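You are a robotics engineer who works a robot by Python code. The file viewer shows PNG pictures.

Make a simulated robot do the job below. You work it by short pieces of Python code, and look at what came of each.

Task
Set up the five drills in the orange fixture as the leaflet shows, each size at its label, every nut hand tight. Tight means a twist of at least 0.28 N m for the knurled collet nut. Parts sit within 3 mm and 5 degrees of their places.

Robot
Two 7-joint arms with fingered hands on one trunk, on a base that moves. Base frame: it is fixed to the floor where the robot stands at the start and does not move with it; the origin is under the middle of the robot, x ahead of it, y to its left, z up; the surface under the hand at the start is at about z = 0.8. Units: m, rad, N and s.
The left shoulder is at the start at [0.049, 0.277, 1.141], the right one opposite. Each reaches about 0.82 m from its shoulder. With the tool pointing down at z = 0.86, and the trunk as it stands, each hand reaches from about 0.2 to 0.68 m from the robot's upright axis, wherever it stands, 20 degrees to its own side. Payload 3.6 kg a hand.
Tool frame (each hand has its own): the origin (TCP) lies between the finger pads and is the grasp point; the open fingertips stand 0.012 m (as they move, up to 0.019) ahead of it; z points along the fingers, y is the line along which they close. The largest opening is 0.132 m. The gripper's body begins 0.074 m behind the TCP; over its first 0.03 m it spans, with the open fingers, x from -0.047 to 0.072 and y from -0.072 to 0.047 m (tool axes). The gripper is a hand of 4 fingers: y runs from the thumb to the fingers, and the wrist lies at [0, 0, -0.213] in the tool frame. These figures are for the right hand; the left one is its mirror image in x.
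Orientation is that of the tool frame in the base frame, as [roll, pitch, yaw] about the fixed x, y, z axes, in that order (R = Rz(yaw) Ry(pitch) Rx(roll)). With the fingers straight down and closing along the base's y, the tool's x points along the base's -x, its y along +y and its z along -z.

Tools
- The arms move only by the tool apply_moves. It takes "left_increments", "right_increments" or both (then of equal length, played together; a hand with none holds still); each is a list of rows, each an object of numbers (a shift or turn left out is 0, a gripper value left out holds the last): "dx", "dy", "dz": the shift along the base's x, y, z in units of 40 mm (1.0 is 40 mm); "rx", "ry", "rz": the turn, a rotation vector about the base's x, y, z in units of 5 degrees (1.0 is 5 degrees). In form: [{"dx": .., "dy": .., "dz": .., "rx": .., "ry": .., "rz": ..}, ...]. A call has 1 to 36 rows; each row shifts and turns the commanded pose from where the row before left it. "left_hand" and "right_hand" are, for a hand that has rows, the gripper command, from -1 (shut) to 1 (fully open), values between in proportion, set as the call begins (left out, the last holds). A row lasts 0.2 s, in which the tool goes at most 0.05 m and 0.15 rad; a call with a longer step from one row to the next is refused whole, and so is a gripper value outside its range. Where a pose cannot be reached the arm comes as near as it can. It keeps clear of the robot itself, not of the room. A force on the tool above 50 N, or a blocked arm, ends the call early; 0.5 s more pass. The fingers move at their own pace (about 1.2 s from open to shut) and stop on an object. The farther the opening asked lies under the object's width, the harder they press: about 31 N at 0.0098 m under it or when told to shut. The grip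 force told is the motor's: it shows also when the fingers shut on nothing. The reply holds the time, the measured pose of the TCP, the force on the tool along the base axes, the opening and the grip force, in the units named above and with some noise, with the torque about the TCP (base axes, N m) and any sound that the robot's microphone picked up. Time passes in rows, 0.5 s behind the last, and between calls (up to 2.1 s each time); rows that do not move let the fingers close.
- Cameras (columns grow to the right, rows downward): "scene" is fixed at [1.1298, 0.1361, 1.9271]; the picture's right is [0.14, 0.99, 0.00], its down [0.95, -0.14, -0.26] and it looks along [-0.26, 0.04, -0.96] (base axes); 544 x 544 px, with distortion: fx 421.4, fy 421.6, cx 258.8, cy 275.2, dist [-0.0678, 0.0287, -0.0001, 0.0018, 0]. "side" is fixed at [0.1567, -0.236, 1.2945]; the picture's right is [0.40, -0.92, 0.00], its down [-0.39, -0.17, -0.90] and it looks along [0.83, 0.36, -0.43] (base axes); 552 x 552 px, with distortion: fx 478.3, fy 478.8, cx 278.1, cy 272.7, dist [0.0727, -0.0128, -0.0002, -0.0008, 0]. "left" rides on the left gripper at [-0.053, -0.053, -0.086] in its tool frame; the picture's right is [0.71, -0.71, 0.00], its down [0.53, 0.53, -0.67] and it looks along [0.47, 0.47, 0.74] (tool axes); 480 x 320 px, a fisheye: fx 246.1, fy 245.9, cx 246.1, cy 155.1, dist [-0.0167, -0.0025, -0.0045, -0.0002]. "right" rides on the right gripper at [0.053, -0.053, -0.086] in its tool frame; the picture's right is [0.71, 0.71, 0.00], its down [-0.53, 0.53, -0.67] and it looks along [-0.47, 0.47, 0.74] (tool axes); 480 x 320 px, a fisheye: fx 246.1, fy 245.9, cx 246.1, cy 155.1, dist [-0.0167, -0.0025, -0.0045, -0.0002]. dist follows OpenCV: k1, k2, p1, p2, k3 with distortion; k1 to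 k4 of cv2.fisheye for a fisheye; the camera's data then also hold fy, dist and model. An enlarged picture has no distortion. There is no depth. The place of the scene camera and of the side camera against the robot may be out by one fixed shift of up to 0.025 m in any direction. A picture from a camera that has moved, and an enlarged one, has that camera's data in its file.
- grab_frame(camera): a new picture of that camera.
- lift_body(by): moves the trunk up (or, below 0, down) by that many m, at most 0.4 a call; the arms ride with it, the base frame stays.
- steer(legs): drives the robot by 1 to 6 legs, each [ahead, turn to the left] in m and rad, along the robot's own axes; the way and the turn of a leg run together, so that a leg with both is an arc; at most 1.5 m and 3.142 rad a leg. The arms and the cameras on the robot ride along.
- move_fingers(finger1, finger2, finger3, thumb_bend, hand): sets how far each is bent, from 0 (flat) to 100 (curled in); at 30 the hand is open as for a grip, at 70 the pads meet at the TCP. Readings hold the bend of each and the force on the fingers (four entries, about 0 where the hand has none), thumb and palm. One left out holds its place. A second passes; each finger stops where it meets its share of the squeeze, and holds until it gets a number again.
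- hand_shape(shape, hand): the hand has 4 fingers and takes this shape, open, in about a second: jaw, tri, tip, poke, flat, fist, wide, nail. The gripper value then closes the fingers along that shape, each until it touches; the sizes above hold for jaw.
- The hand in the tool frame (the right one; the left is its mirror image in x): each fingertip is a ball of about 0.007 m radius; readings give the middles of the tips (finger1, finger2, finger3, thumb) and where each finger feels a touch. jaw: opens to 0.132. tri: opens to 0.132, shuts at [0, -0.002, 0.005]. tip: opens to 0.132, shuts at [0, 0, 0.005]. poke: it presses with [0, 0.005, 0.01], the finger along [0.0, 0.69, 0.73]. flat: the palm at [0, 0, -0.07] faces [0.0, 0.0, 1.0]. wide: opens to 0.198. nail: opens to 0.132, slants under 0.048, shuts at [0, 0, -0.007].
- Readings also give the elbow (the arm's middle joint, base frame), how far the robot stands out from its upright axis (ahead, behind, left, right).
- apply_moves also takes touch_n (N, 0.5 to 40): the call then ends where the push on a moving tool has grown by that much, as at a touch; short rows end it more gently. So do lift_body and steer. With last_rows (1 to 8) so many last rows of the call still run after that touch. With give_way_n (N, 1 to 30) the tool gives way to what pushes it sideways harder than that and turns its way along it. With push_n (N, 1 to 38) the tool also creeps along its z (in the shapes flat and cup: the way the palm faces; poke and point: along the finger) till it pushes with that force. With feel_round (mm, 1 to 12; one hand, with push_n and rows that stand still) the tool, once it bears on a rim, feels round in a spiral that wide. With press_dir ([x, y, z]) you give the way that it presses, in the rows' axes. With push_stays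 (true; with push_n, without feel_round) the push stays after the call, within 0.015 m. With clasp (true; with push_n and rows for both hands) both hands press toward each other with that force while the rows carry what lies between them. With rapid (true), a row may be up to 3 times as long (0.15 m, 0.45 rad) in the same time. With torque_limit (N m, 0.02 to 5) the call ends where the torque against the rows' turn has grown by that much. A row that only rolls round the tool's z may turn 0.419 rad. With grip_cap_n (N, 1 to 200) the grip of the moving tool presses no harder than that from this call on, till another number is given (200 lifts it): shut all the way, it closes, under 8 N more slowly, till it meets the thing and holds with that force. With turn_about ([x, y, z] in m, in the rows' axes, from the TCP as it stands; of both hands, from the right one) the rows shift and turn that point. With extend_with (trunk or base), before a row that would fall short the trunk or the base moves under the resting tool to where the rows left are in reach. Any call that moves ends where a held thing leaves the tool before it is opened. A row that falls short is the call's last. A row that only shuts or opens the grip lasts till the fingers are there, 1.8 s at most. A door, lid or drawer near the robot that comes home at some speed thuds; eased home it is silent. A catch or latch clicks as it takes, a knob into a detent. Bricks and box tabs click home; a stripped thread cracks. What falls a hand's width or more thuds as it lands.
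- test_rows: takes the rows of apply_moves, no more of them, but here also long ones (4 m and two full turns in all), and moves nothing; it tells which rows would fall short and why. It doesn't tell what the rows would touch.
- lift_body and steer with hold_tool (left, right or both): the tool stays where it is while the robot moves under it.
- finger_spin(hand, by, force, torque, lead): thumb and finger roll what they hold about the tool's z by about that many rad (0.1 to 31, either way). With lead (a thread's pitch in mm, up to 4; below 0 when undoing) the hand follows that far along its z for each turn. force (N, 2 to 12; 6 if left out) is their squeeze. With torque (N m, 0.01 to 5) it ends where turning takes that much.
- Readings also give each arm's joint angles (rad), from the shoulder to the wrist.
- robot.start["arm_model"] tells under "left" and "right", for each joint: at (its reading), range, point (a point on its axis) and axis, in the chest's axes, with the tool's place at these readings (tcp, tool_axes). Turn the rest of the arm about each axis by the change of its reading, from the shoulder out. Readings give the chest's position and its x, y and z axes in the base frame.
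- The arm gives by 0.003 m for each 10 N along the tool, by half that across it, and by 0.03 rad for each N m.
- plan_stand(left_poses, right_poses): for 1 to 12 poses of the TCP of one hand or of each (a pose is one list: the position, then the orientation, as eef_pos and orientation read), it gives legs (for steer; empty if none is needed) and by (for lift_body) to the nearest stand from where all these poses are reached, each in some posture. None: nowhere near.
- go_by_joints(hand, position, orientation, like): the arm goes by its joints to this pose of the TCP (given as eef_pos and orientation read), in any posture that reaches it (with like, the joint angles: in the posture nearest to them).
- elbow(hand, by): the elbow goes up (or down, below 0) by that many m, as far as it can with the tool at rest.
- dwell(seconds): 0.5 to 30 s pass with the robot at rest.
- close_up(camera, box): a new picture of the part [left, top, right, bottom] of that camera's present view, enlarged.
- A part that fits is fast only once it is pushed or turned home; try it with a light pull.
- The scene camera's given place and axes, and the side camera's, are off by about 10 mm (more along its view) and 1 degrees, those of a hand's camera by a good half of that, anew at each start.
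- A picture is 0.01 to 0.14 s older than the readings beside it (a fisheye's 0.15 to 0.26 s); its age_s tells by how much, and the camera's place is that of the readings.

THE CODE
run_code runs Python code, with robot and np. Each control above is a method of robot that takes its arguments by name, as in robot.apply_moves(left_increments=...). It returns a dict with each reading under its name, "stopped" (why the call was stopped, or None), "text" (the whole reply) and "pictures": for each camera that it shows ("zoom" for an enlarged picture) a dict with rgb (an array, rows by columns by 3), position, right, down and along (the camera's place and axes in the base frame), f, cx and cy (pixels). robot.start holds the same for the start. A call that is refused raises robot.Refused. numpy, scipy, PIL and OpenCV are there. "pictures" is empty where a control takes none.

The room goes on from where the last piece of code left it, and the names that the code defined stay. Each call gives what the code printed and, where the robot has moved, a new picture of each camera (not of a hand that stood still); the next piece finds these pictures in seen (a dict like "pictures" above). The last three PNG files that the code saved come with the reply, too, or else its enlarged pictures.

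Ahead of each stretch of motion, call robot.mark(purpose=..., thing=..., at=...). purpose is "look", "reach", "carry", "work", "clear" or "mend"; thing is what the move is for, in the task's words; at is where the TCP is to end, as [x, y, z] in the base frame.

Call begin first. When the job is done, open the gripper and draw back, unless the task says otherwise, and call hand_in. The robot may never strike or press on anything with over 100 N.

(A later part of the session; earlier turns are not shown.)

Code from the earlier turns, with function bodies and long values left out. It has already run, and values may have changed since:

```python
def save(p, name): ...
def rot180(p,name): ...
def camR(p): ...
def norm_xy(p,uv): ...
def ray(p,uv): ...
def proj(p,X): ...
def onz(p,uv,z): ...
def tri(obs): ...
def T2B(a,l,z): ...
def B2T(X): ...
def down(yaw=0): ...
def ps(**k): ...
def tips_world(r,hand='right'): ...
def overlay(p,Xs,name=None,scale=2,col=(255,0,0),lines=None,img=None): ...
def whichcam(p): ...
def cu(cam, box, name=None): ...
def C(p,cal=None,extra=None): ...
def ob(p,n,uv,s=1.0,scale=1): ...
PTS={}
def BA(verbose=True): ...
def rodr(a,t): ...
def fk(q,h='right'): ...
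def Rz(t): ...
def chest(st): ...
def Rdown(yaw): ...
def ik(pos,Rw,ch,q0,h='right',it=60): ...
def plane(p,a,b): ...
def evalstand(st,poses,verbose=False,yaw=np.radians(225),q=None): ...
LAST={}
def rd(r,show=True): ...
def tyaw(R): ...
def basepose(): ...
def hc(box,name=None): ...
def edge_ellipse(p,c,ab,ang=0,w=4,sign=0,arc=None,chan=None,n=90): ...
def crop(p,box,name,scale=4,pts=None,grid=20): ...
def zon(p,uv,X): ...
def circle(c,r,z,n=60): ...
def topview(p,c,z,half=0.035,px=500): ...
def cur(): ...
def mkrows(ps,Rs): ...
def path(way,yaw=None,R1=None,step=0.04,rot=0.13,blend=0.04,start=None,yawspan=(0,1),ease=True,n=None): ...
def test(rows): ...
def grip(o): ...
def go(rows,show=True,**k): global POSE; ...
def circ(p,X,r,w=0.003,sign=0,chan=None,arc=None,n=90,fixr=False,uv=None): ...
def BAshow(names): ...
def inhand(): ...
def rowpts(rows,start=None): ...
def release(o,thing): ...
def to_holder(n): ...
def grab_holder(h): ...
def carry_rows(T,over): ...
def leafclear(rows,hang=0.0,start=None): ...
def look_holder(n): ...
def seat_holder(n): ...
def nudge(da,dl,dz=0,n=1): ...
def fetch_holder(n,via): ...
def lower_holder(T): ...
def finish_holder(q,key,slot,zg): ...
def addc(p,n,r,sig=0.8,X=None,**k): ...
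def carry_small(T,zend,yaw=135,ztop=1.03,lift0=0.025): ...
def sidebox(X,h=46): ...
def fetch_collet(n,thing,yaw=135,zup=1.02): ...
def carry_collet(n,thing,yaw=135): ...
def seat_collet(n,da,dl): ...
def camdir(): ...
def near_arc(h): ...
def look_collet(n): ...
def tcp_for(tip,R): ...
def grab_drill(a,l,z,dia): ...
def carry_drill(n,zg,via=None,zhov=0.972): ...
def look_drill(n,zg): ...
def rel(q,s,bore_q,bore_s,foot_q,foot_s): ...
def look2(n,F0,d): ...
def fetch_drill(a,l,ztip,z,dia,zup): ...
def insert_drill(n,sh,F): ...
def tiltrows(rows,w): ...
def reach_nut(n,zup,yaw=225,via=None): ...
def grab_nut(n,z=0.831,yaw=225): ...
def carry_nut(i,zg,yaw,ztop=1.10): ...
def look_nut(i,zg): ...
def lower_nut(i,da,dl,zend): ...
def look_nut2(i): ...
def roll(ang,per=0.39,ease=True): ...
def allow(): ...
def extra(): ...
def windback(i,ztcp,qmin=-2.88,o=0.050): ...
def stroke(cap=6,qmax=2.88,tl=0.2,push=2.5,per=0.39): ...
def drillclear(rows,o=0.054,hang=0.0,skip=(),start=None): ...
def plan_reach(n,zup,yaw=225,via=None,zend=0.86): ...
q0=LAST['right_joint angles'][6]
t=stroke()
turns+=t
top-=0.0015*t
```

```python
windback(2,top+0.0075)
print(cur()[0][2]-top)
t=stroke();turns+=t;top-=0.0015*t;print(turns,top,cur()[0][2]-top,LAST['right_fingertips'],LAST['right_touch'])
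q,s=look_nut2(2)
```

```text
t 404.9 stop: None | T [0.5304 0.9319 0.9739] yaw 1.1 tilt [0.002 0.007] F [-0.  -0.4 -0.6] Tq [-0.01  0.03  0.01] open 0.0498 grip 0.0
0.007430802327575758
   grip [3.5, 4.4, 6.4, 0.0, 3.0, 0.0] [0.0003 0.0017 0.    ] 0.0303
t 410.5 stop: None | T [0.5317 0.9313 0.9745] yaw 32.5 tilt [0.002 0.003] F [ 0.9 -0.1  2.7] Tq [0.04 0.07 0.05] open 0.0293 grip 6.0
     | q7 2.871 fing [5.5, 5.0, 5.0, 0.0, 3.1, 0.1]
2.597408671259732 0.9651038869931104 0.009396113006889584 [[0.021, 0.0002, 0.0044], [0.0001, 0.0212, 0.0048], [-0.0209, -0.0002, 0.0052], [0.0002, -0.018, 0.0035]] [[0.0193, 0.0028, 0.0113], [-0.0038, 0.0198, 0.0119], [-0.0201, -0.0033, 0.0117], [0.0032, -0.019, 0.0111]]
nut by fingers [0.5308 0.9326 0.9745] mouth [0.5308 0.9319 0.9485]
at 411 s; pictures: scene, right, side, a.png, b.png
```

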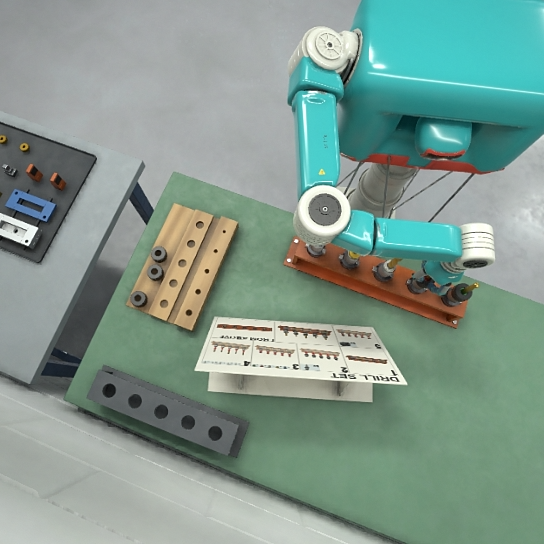

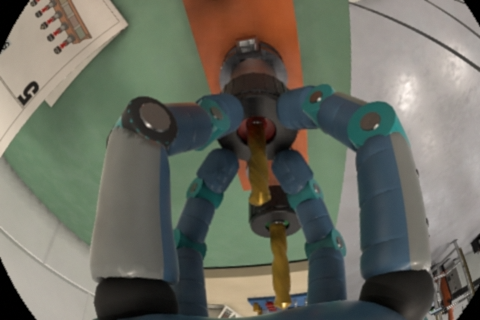

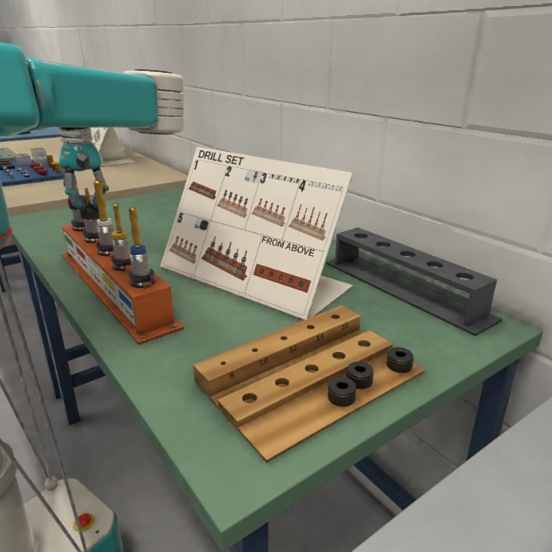

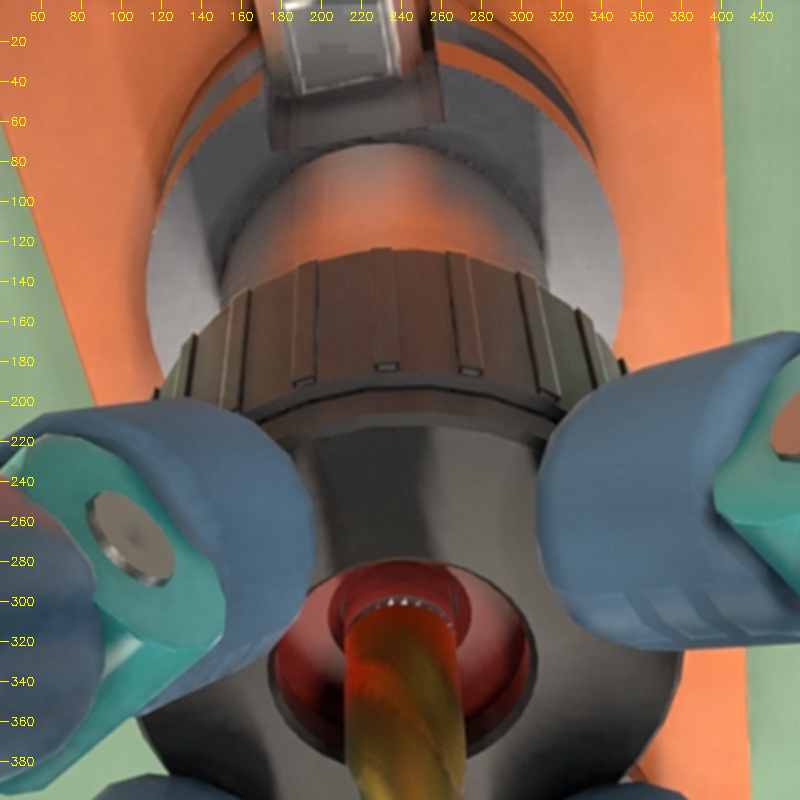

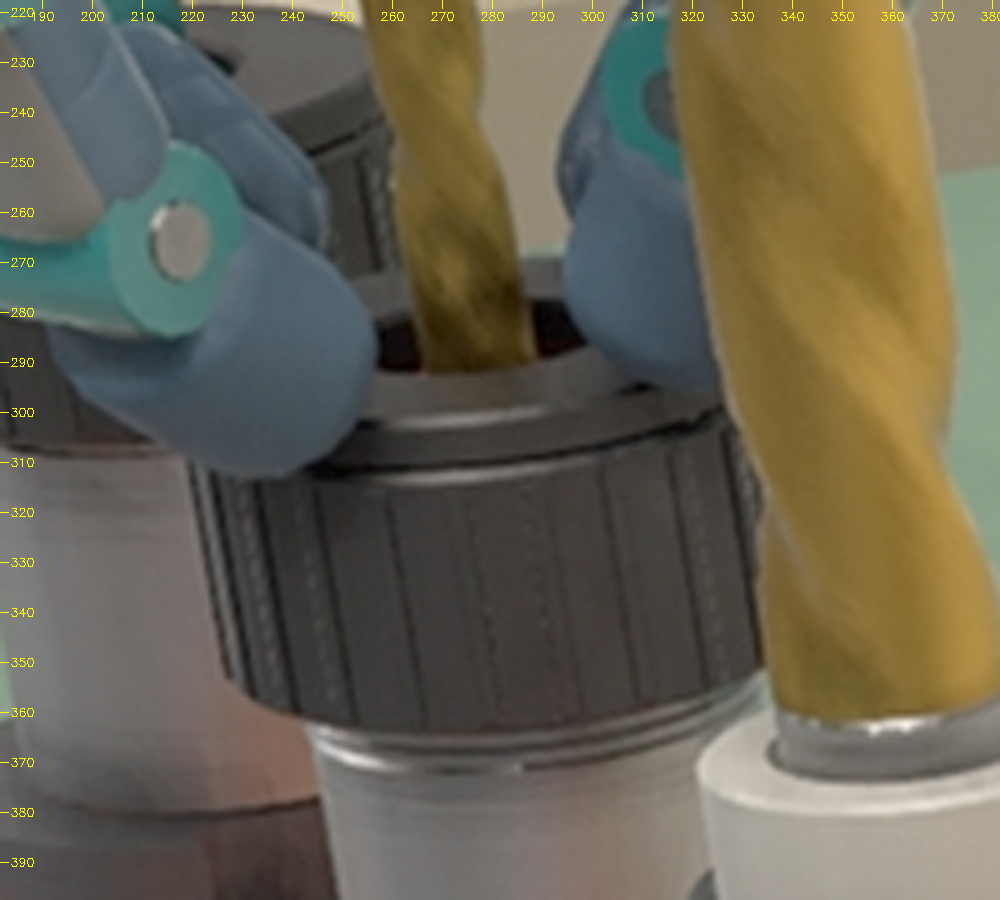

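```python
windback(2,top+0.002)
print(cur()[0][2]-top)
t=stroke();turns+=t;top-=0.0015*t;print(turns,top,cur()[0][2]-top)
q,s=look_nut2(2)
```

```text
t 415.2 stop: None | T [0.5335 0.933  0.9673] yaw 2.4 tilt [-0.002  0.002] F [-0.9  0.1 -0.6] Tq [ 0.01 -0.   -0.01] open 0.0505 grip 0.1
0.0021961130068895995
   grip [4.4, 4.1, 3.1, 0.0, 3.4, 0.0] [ 0.0016 -0.0003  0.    ] 0.0365
t 420.5 stop: None | T [0.532  0.9328 0.9661] yaw 32.0 tilt [-0.002  0.005] F [-1.5 -0.6  2.1] Tq [-0.07  0.02  0.03] open 0.0364 grip 6.0
     | q7 2.878 fing [6.7, 5.4, 4.8, 0.1, 5.4, 0.0]
3.514300298412141 0.9637285495523819 0.0023714504476181064
nut by fingers [0.5307 0.932  0.9661] mouth [0.5308 0.9319 0.9485]
at 420 s; pictures: scene, right, side, a.png, b.png
```

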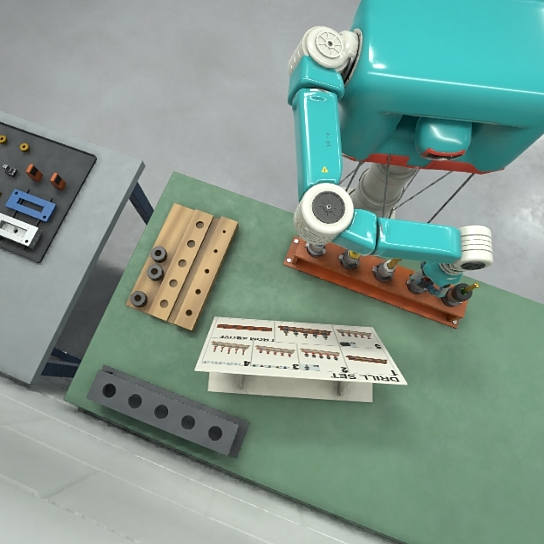

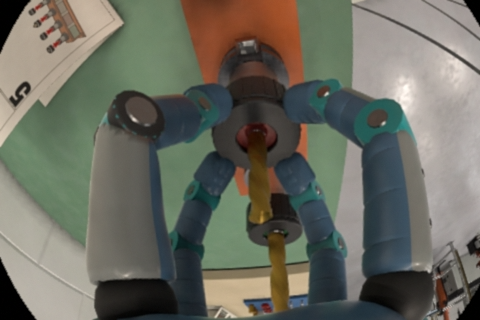

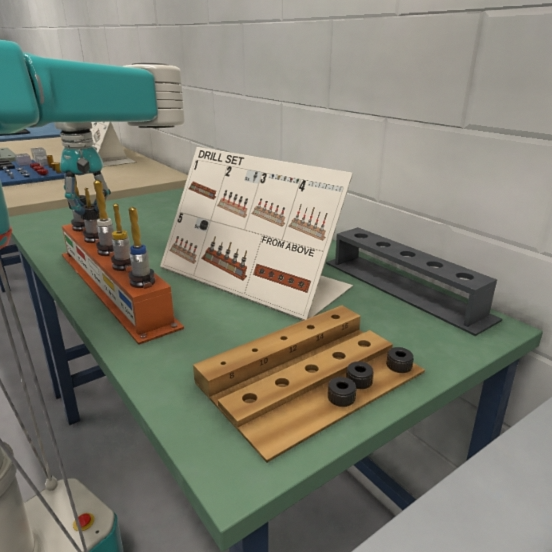

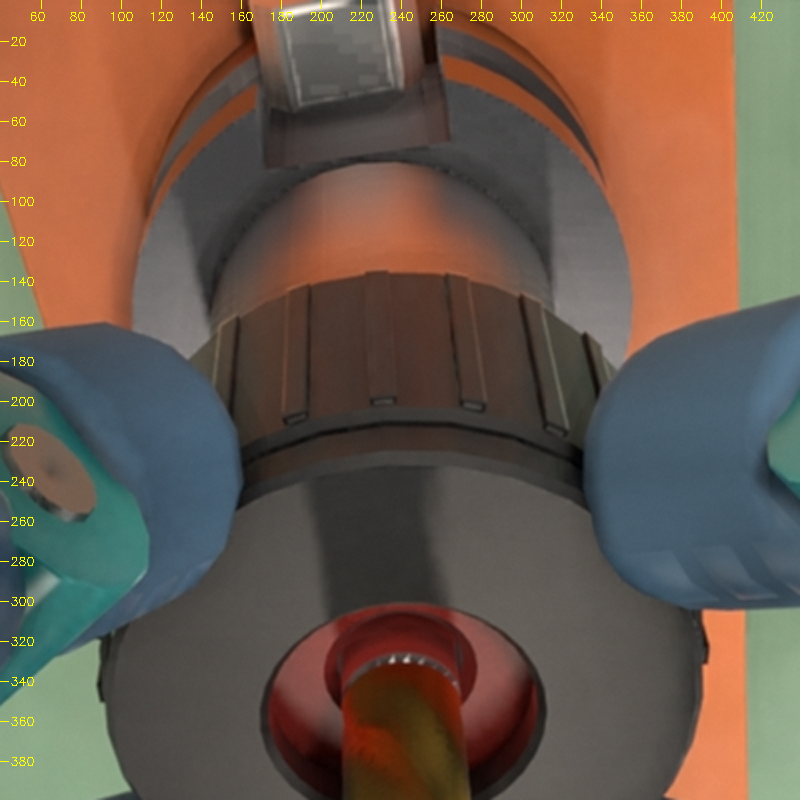

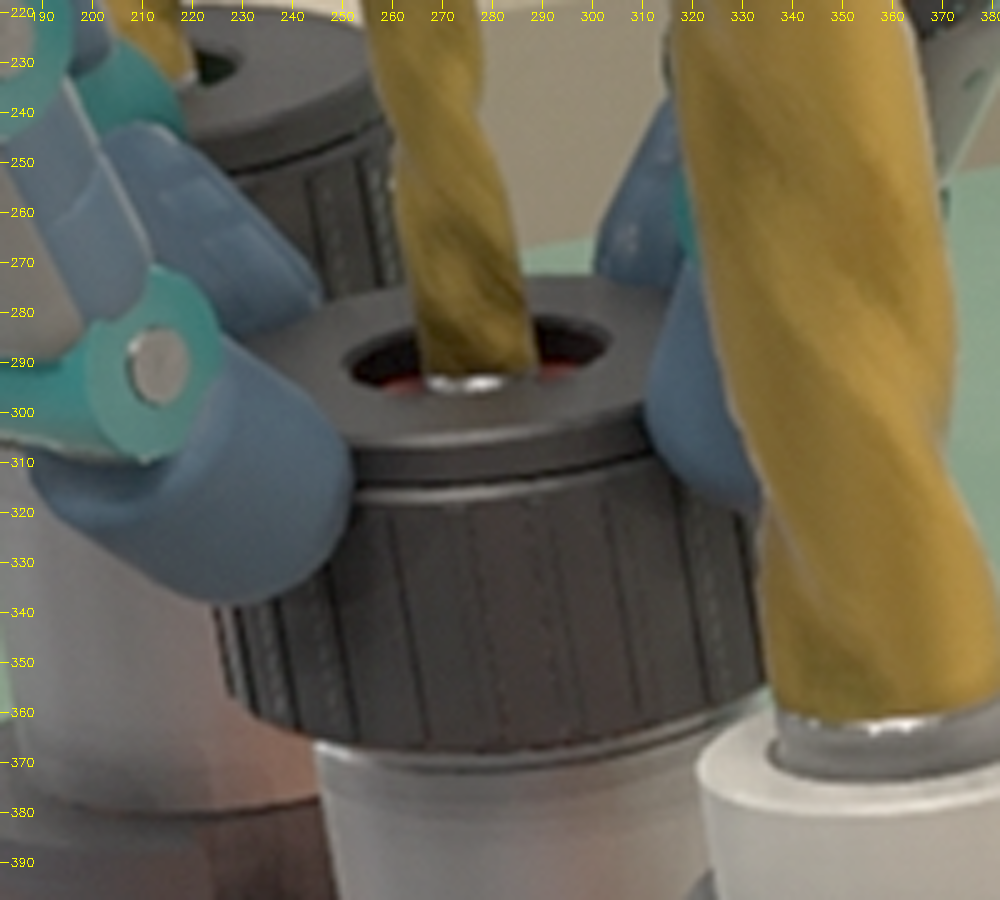

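```python
def laststroke(fast,cap=7,per=0.09,tl=0.13,qmax=2.7,push=2.5):
    go([{}],right_hand=-1,grip_cap_n=cap,show=False)
    if min(sorted(LAST['right_finger forces'][:3]+[LAST['right_finger forces'][4]]))<0.4*cap: go([{}],show=False)
    print('   grip',LAST['right_finger forces'],inhand(),LAST['right_opening'],LAST['right_ft_torque'])
    q0=LAST['right_joint angles'][6]
    rows=(roll(fast,0.37) if fast else []);rows+=roll(qmax-q0-fast,per)[:36-len(rows)]
    k=dict(push_n=push) if push else {}
    go(rows,torque_limit=tl,**k);extra()
    return (LAST['right_joint angles'][6]-q0)/2/np.pi
windback(2,top+0.001,qmin=-2.3)
print(cur()[0][2]-top)
t=laststroke(2.2);turns+=t;top-=0.0015*t;print(turns,top,cur()[0][2]-top)
q,s=look_nut2(2)
```

```text
t 425.0 stop: None | T [0.5295 0.9298 0.9655] yaw 328.7 tilt [-0.007 -0.001] F [-0.1 -0.   0.5] Tq [-0.01  0.05  0.02] open 0.0494 grip 0.1
0.0017714504476181725
   grip [6.7, 6.0, 6.6, 0.0, 5.3, 0.0] [0.0003 0.0017 0.    ] 0.0344 [-0.04, -0.03, 0.02]
t 431.9 stop: stopped in row 23 (right hand): the torque grew by the amount asked; the commanded pose is now the measured one | T [0.5335 0.9312 0.9644] yaw 120.8 tilt [-0.008 -0.002] F [1.7 1.9 0.9] Tq [ 0.02 -0.02  0.11] open 0.0347 grip 6.9
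    stopped in row 23 (right hand): the torque grew by the amount asked; the commanded pose is now the measured one | q7 1.323 fing [6.6, 5.3, 6.5, 0.0, 7.1, 0.1]
4.089645417689343 0.962865531873466 0.0015344681265340165
nut by fingers [0.5318 0.9307 0.9644] mouth [0.5308 0.9319 0.9485]
at 432 s; pictures: scene, right, side, a.png, b.png
```

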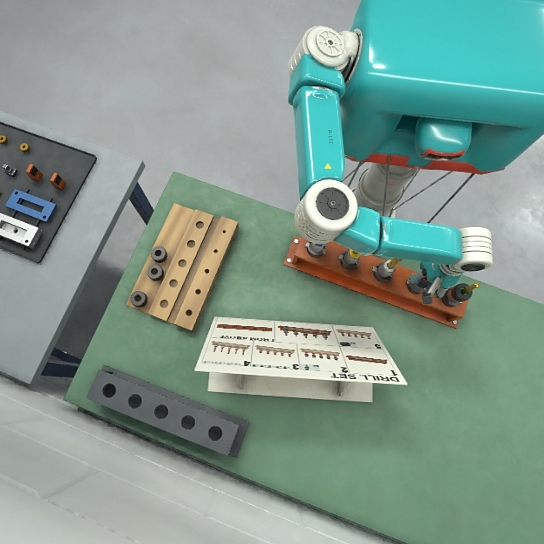

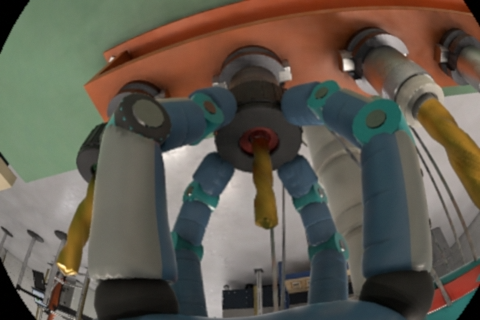

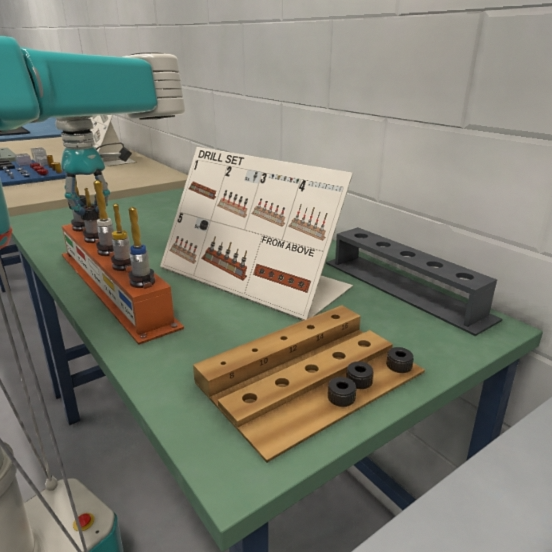

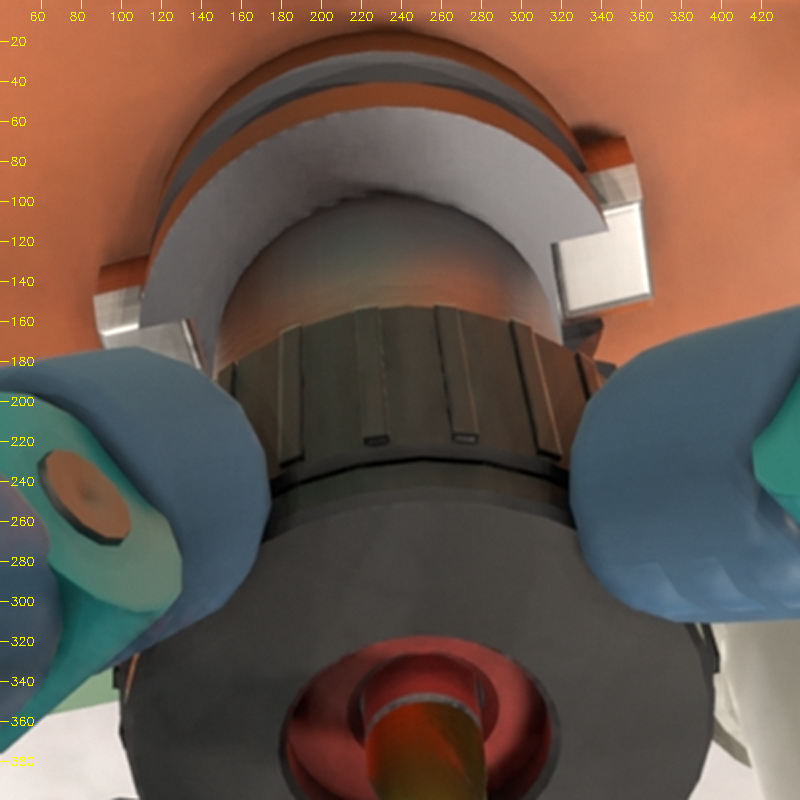

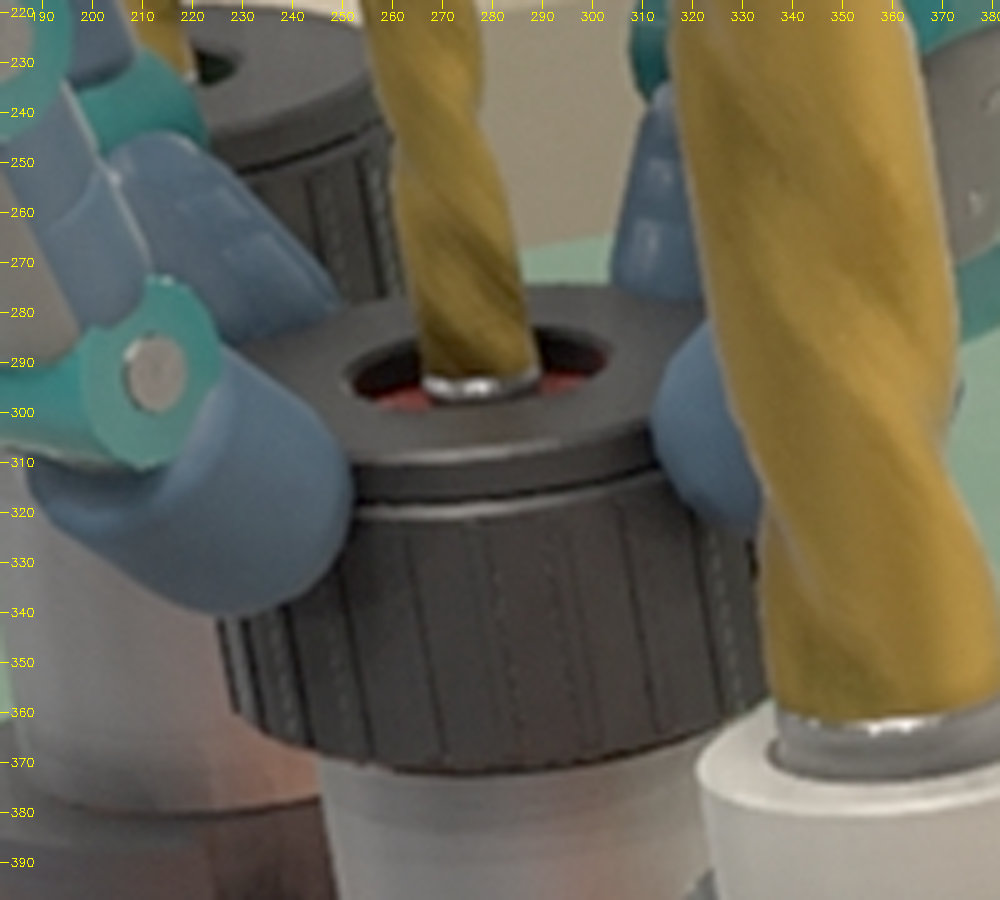

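```python
def tighten(target=0.42,cap=14,push=None):
    t0=LAST['right_ft_torque'][2]
    k=dict(push_n=push) if push else {}
    go([{}]+roll(0.5,0.018),right_hand=-1,grip_cap_n=cap,torque_limit=max(0.05,target-t0),**k);extra()
tighten(0.45)
q,s=look_nut2(2)
```

```text
t 440.9 stop: None | T [0.5339 0.931  0.9642] yaw 92.5 tilt [-0.003 -0.007] F [2.  0.7 2.8] Tq [-0.03 -0.04  0.27] open 0.0344 grip 13.7
     | q7 1.819 fing [13.0, 12.3, 13.3, 0.0, 13.5, 0.0]
nut by fingers [0.5317 0.9312 0.9642] mouth [0.5308 0.9319 0.9485]
at 441 s; pictures: scene, right, side, a.png, b.png
```

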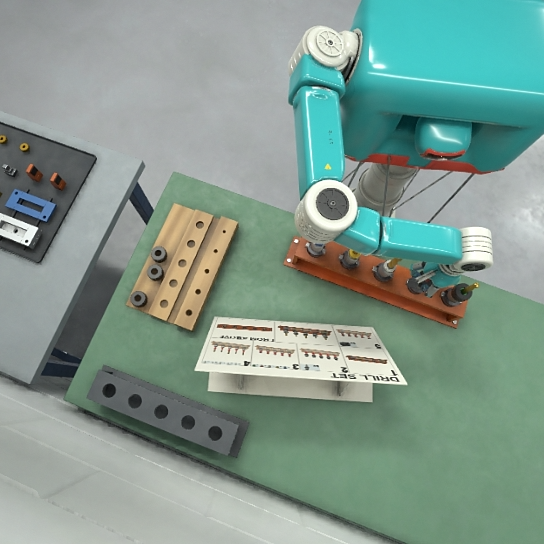

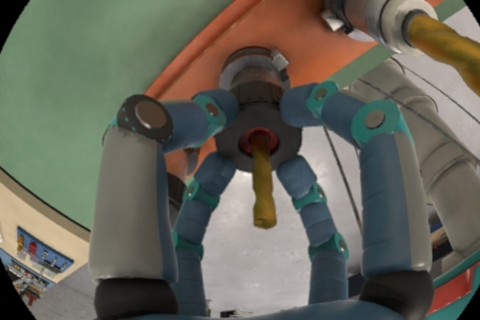

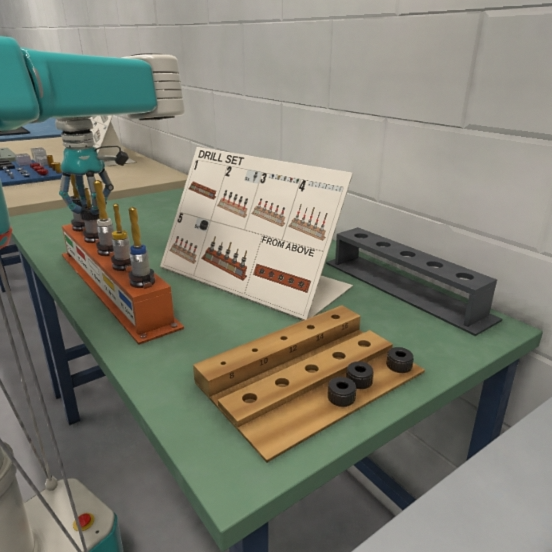

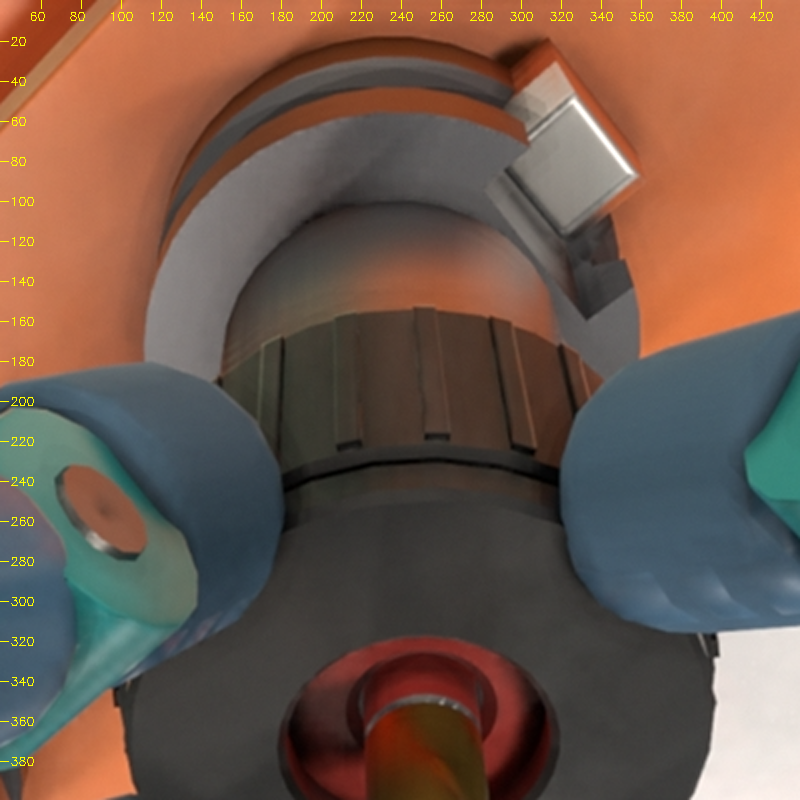

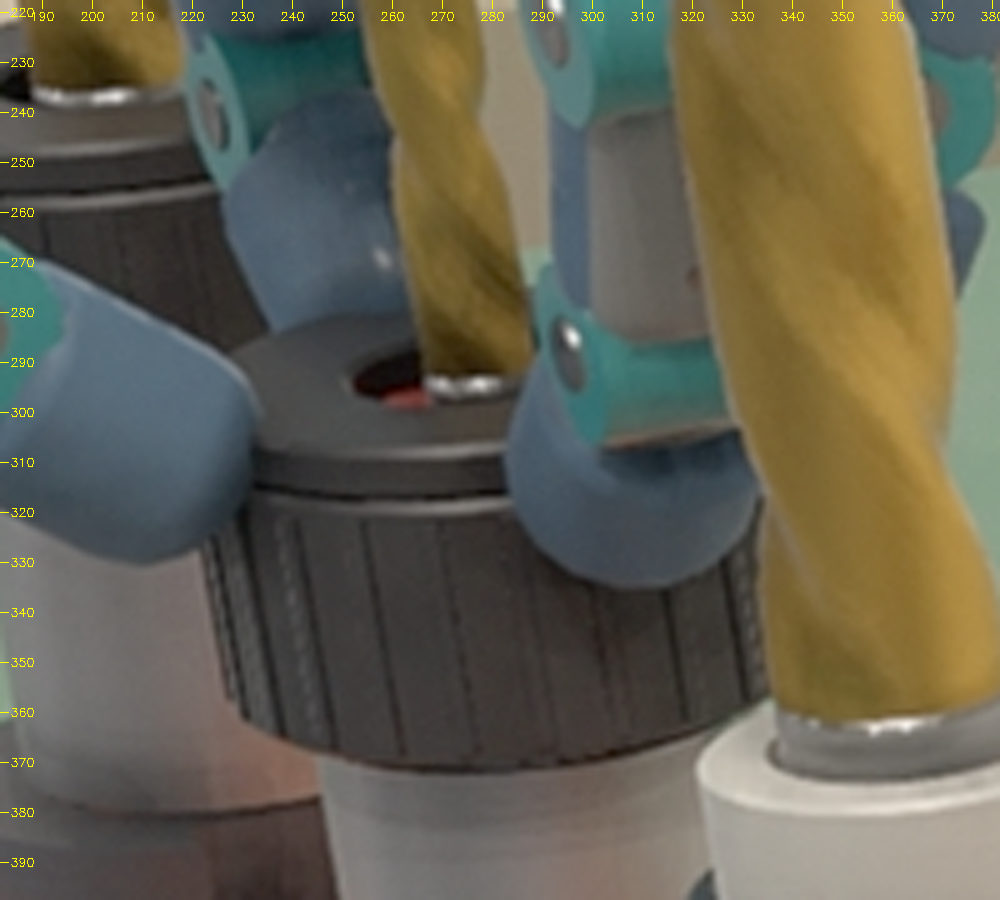

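```python
go(roll(0.5,0.018),torque_limit=0.17);extra()
q,s=look_nut2(2)
```

```text
t 446.0 stop: stopped in row 15 (right hand): the torque grew by the amount asked; the commanded pose is now the measured one | T [0.533  0.9319 0.9643] yaw 79.9 tilt [-0.01  -0.002] F [1.7 0.6 3. ] Tq [ 0.   -0.02  0.36] open 0.0347 grip 13.7
    stopped in row 15 (right hand): the torque grew by the amount asked; the commanded pose is now the measured one | q7 2.033 fing [13.2, 10.9, 13.8, 0.0, 13.0, 0.0]
nut by fingers [0.5304 0.9328 0.9643] mouth [0.5308 0.9319 0.9485]
at 446 s; pictures: scene, right, side, a.png, b.png
```

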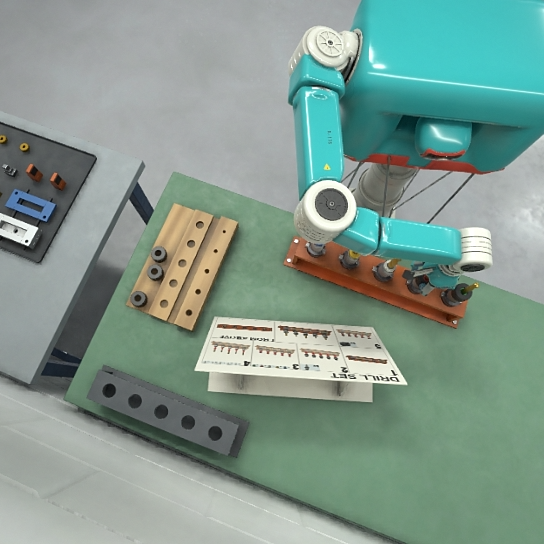

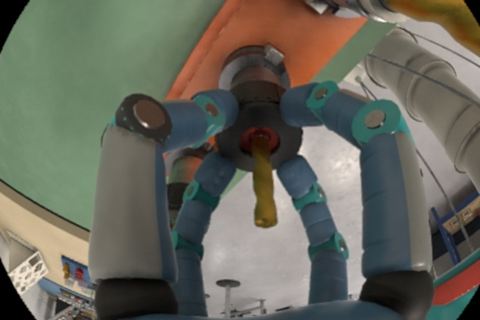

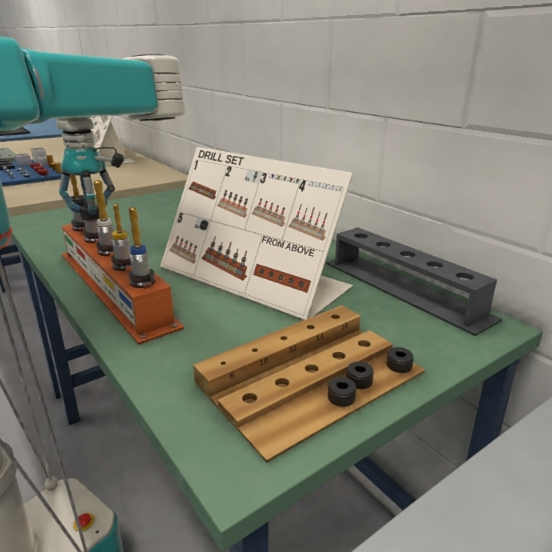

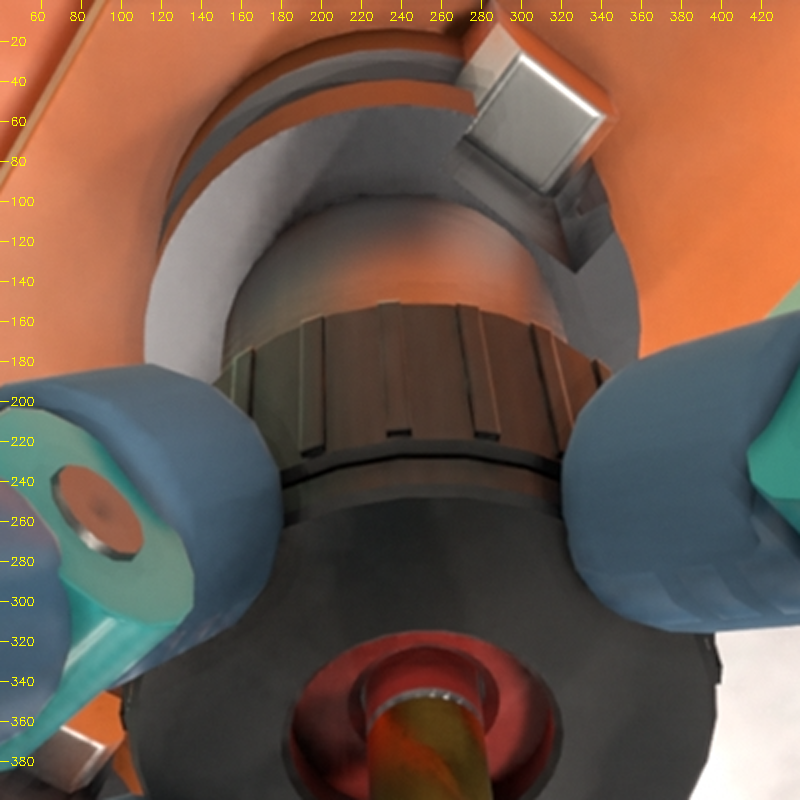

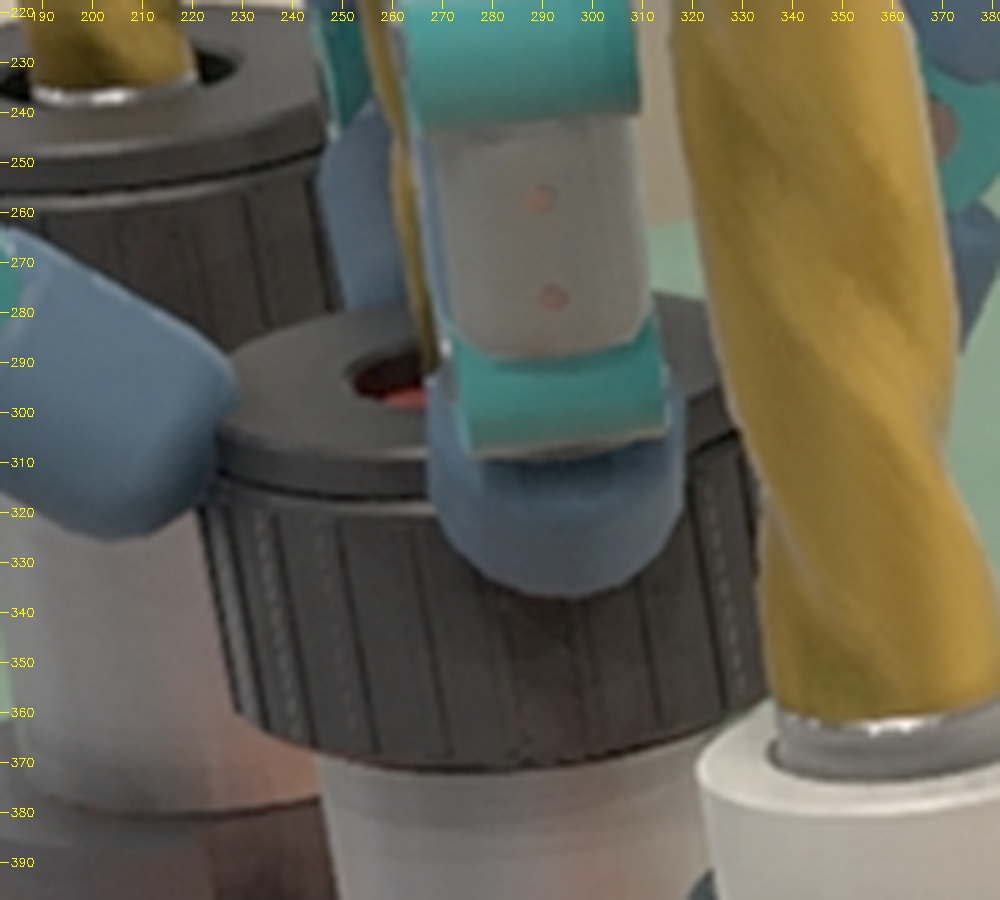

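```python
go(roll(0.035,0.018)+[{}]);extra()
q,s=look_nut2(2)
```

```text
t 447.1 stop: None | T [0.5329 0.9319 0.9644] yaw 78.1 tilt [-0.011 -0.001] F [1.4 0.7 2.4] Tq [0.04 0.   0.5 ] open 0.0347 grip 14.1
     | q7 2.063 fing [14.1, 11.2, 14.7, 0.0, 13.6, 0.1]
nut by fingers [0.5303 0.9328 0.9644] mouth [0.5308 0.9319 0.9485]
at 447 s; pictures: scene, side, a.png, b.png
```

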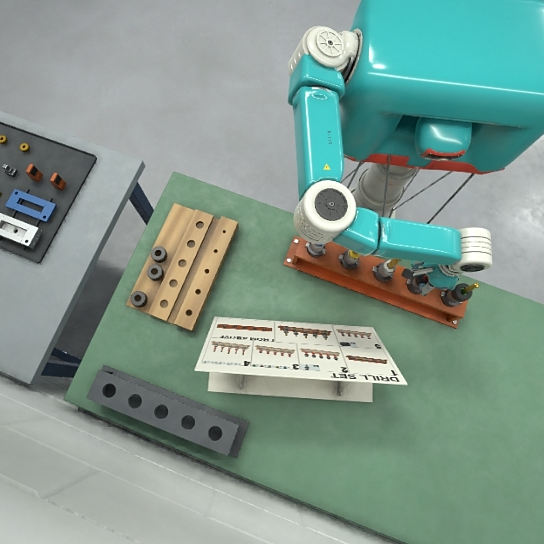

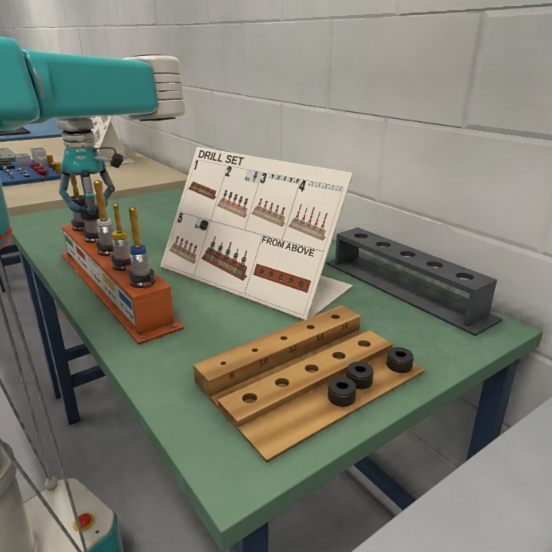

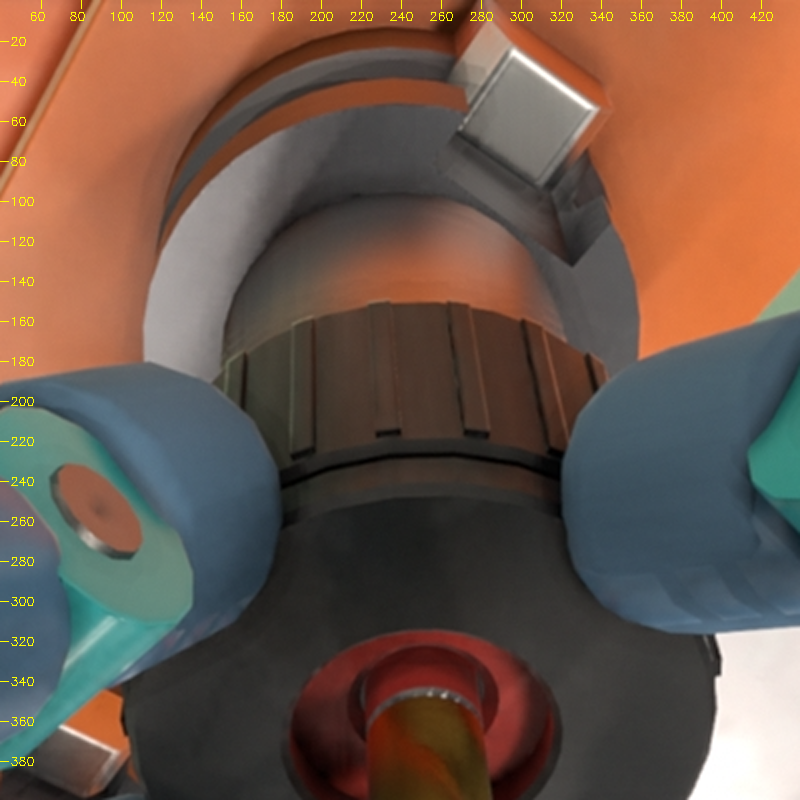

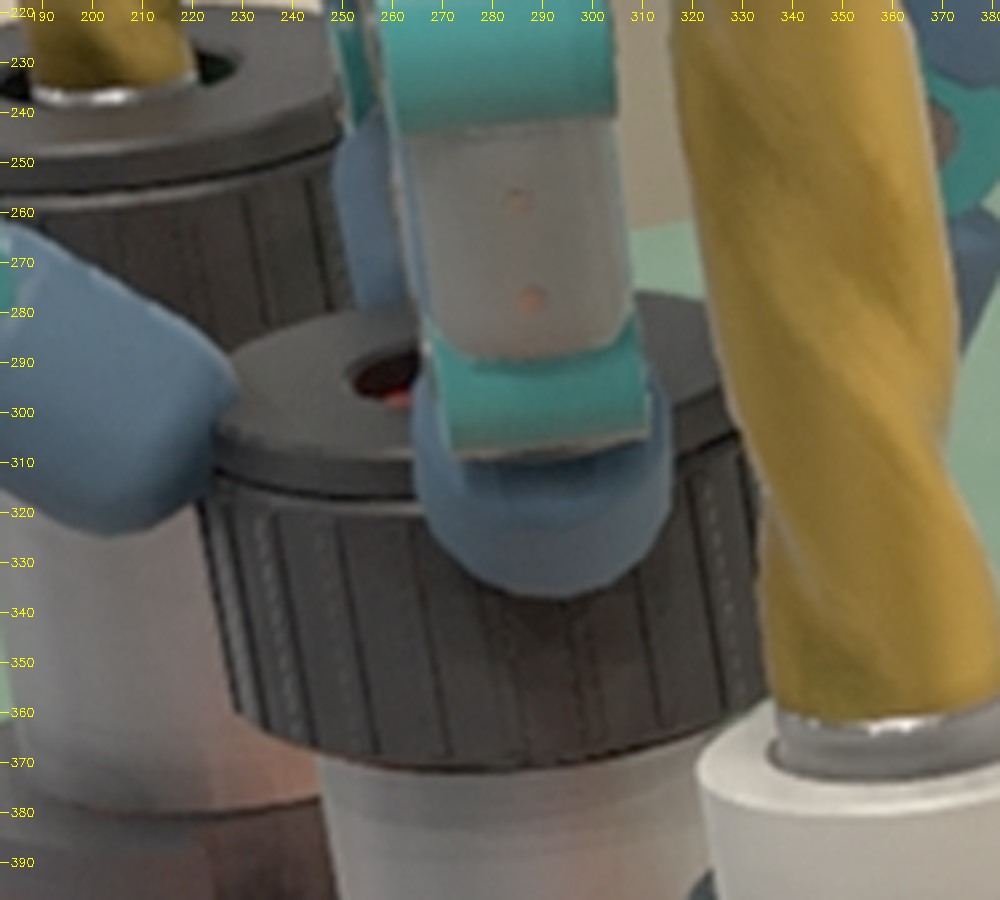

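```python
release(0.052,'collet nut on T2')
rows=plan_reach('n3',1.085,yaw=239,via=[(0.575,0.60,1.085)])
assert min(drillclear(rows).values())>0.01
cb=B2T(PTS['n3']);robot.mark(purpose='reach',thing='collet nut',at=list(T2B(cb[0],cb[1],0.8335)))
go(rows)
go(path([(cb[0],cb[1],0.848),(cb[0],cb[1],0.8328)],yaw=239,n=3,blend=0.006),touch_n=4)
print(cb,LAST['right_finger forces'])
```

```text
t 448.2 stop: None | T [0.5314 0.9309 0.964 ] yaw 77.3 tilt [-0.011 -0.002] F [-1.4 -0.8  0.1] Tq [0.   0.04 0.  ] open 0.0531 grip 0.1
31 rows: every row is in reach
right fingertips at the last pose, as now bent (base frame): [[0.753, -0.087, 0.825], [0.741, -0.132, 0.825], [0.697, -0.119, 0.825], [0.709, -0.074, 0.825]]
leaf 0.147 drills {1: 0.023, 2: 0.018, 3: 0.022, 4: 0.055, 5: 0.038}
t 454.6 stop: None | T [0.6808 0.2703 0.8607] yaw 238.9 tilt [-0.005 -0.003] F [-0.1  0.5 -0.2] Tq [-0.03  0.03  0.  ] open 0.0535 grip 0.1
t 456.2 stop: None | T [0.6785 0.2701 0.832 ] yaw 239.0 tilt [0.003 0.002] F [-0.6  0.3  0.1] Tq [-0.02 -0.02  0.01] open 0.0535 grip 0.1
[0.6789 0.2701 0.8312] [0.0, 0.1, 0.0, 0.1, 0.0, 0.0]
at 456 s; pictures: scene, right, side
```

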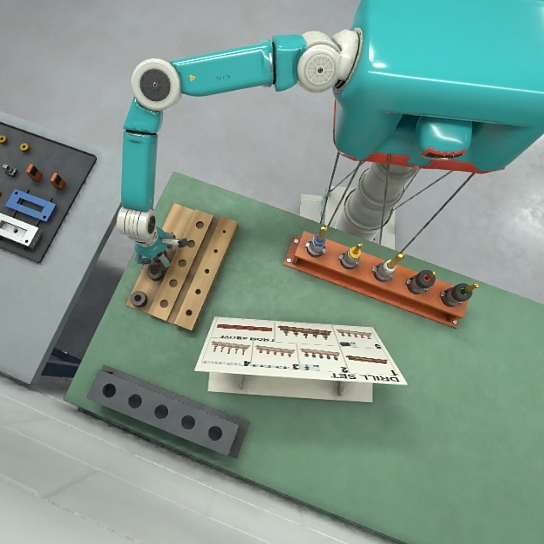

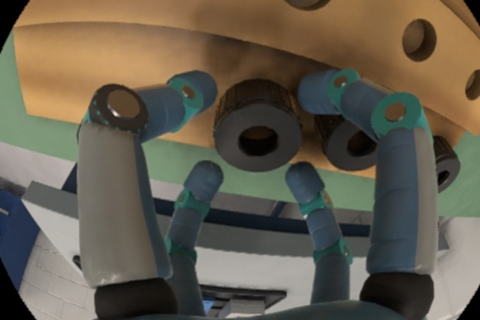

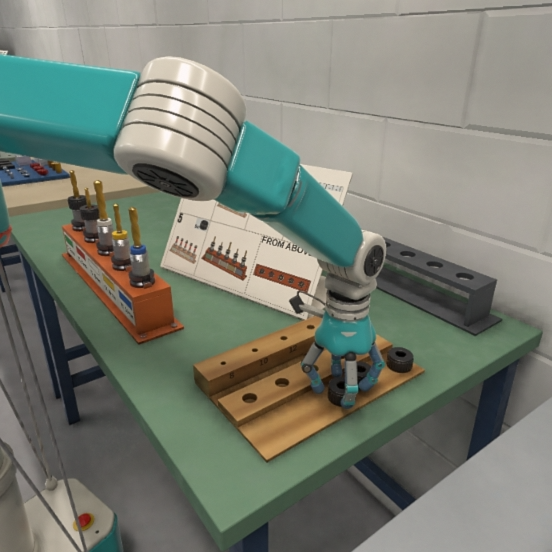

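```python
go(nudge(0.0002,0,0.0015))
go([{}],right_hand=-1,grip_cap_n=12)
if max(LAST['right_finger forces'])<5: go([{}])
print(LAST['right_finger forces'],inhand(),LAST['right_touch'],LAST['right_fingertips'])
zg=cur()[0][2];print(zg)
q=hc([185,50,325,190]);crop(q,(40,20,440,440),'a.png',2)
```

```text
t 456.6 stop: None | T [0.6785 0.2713 0.8336] yaw 238.8 tilt [0.005 0.001] F [ 0.2  0.5 -0.2] Tq [-0.01  0.    0.01] open 0.0535 grip 0.0
t 457.9 stop: None | T [0.6786 0.2702 0.8346] yaw 238.8 tilt [0.005 0.001] F [ 0.  -0.2 -0.4] Tq [-0.    0.02  0.03] open 0.0372 grip 8.4
[6.4, 5.7, 6.2, 0.1, 5.2, 0.0] [-0.0003  0.0008  0.    ] [[0.021, 0.0001, 0.0047], [0.0008, 0.0208, 0.0055], [-0.0194, 0.0006, 0.0051], [-0.0007, -0.0192, 0.005]] [[0.024, 0.0004, 0.0055], [-0.0002, 0.0254, 0.005], [-0.0246, 0.0, 0.0044], [0.0003, -0.0238, 0.0057]]
0.8346
at 458 s; pictures: scene, right, side, a.png
```

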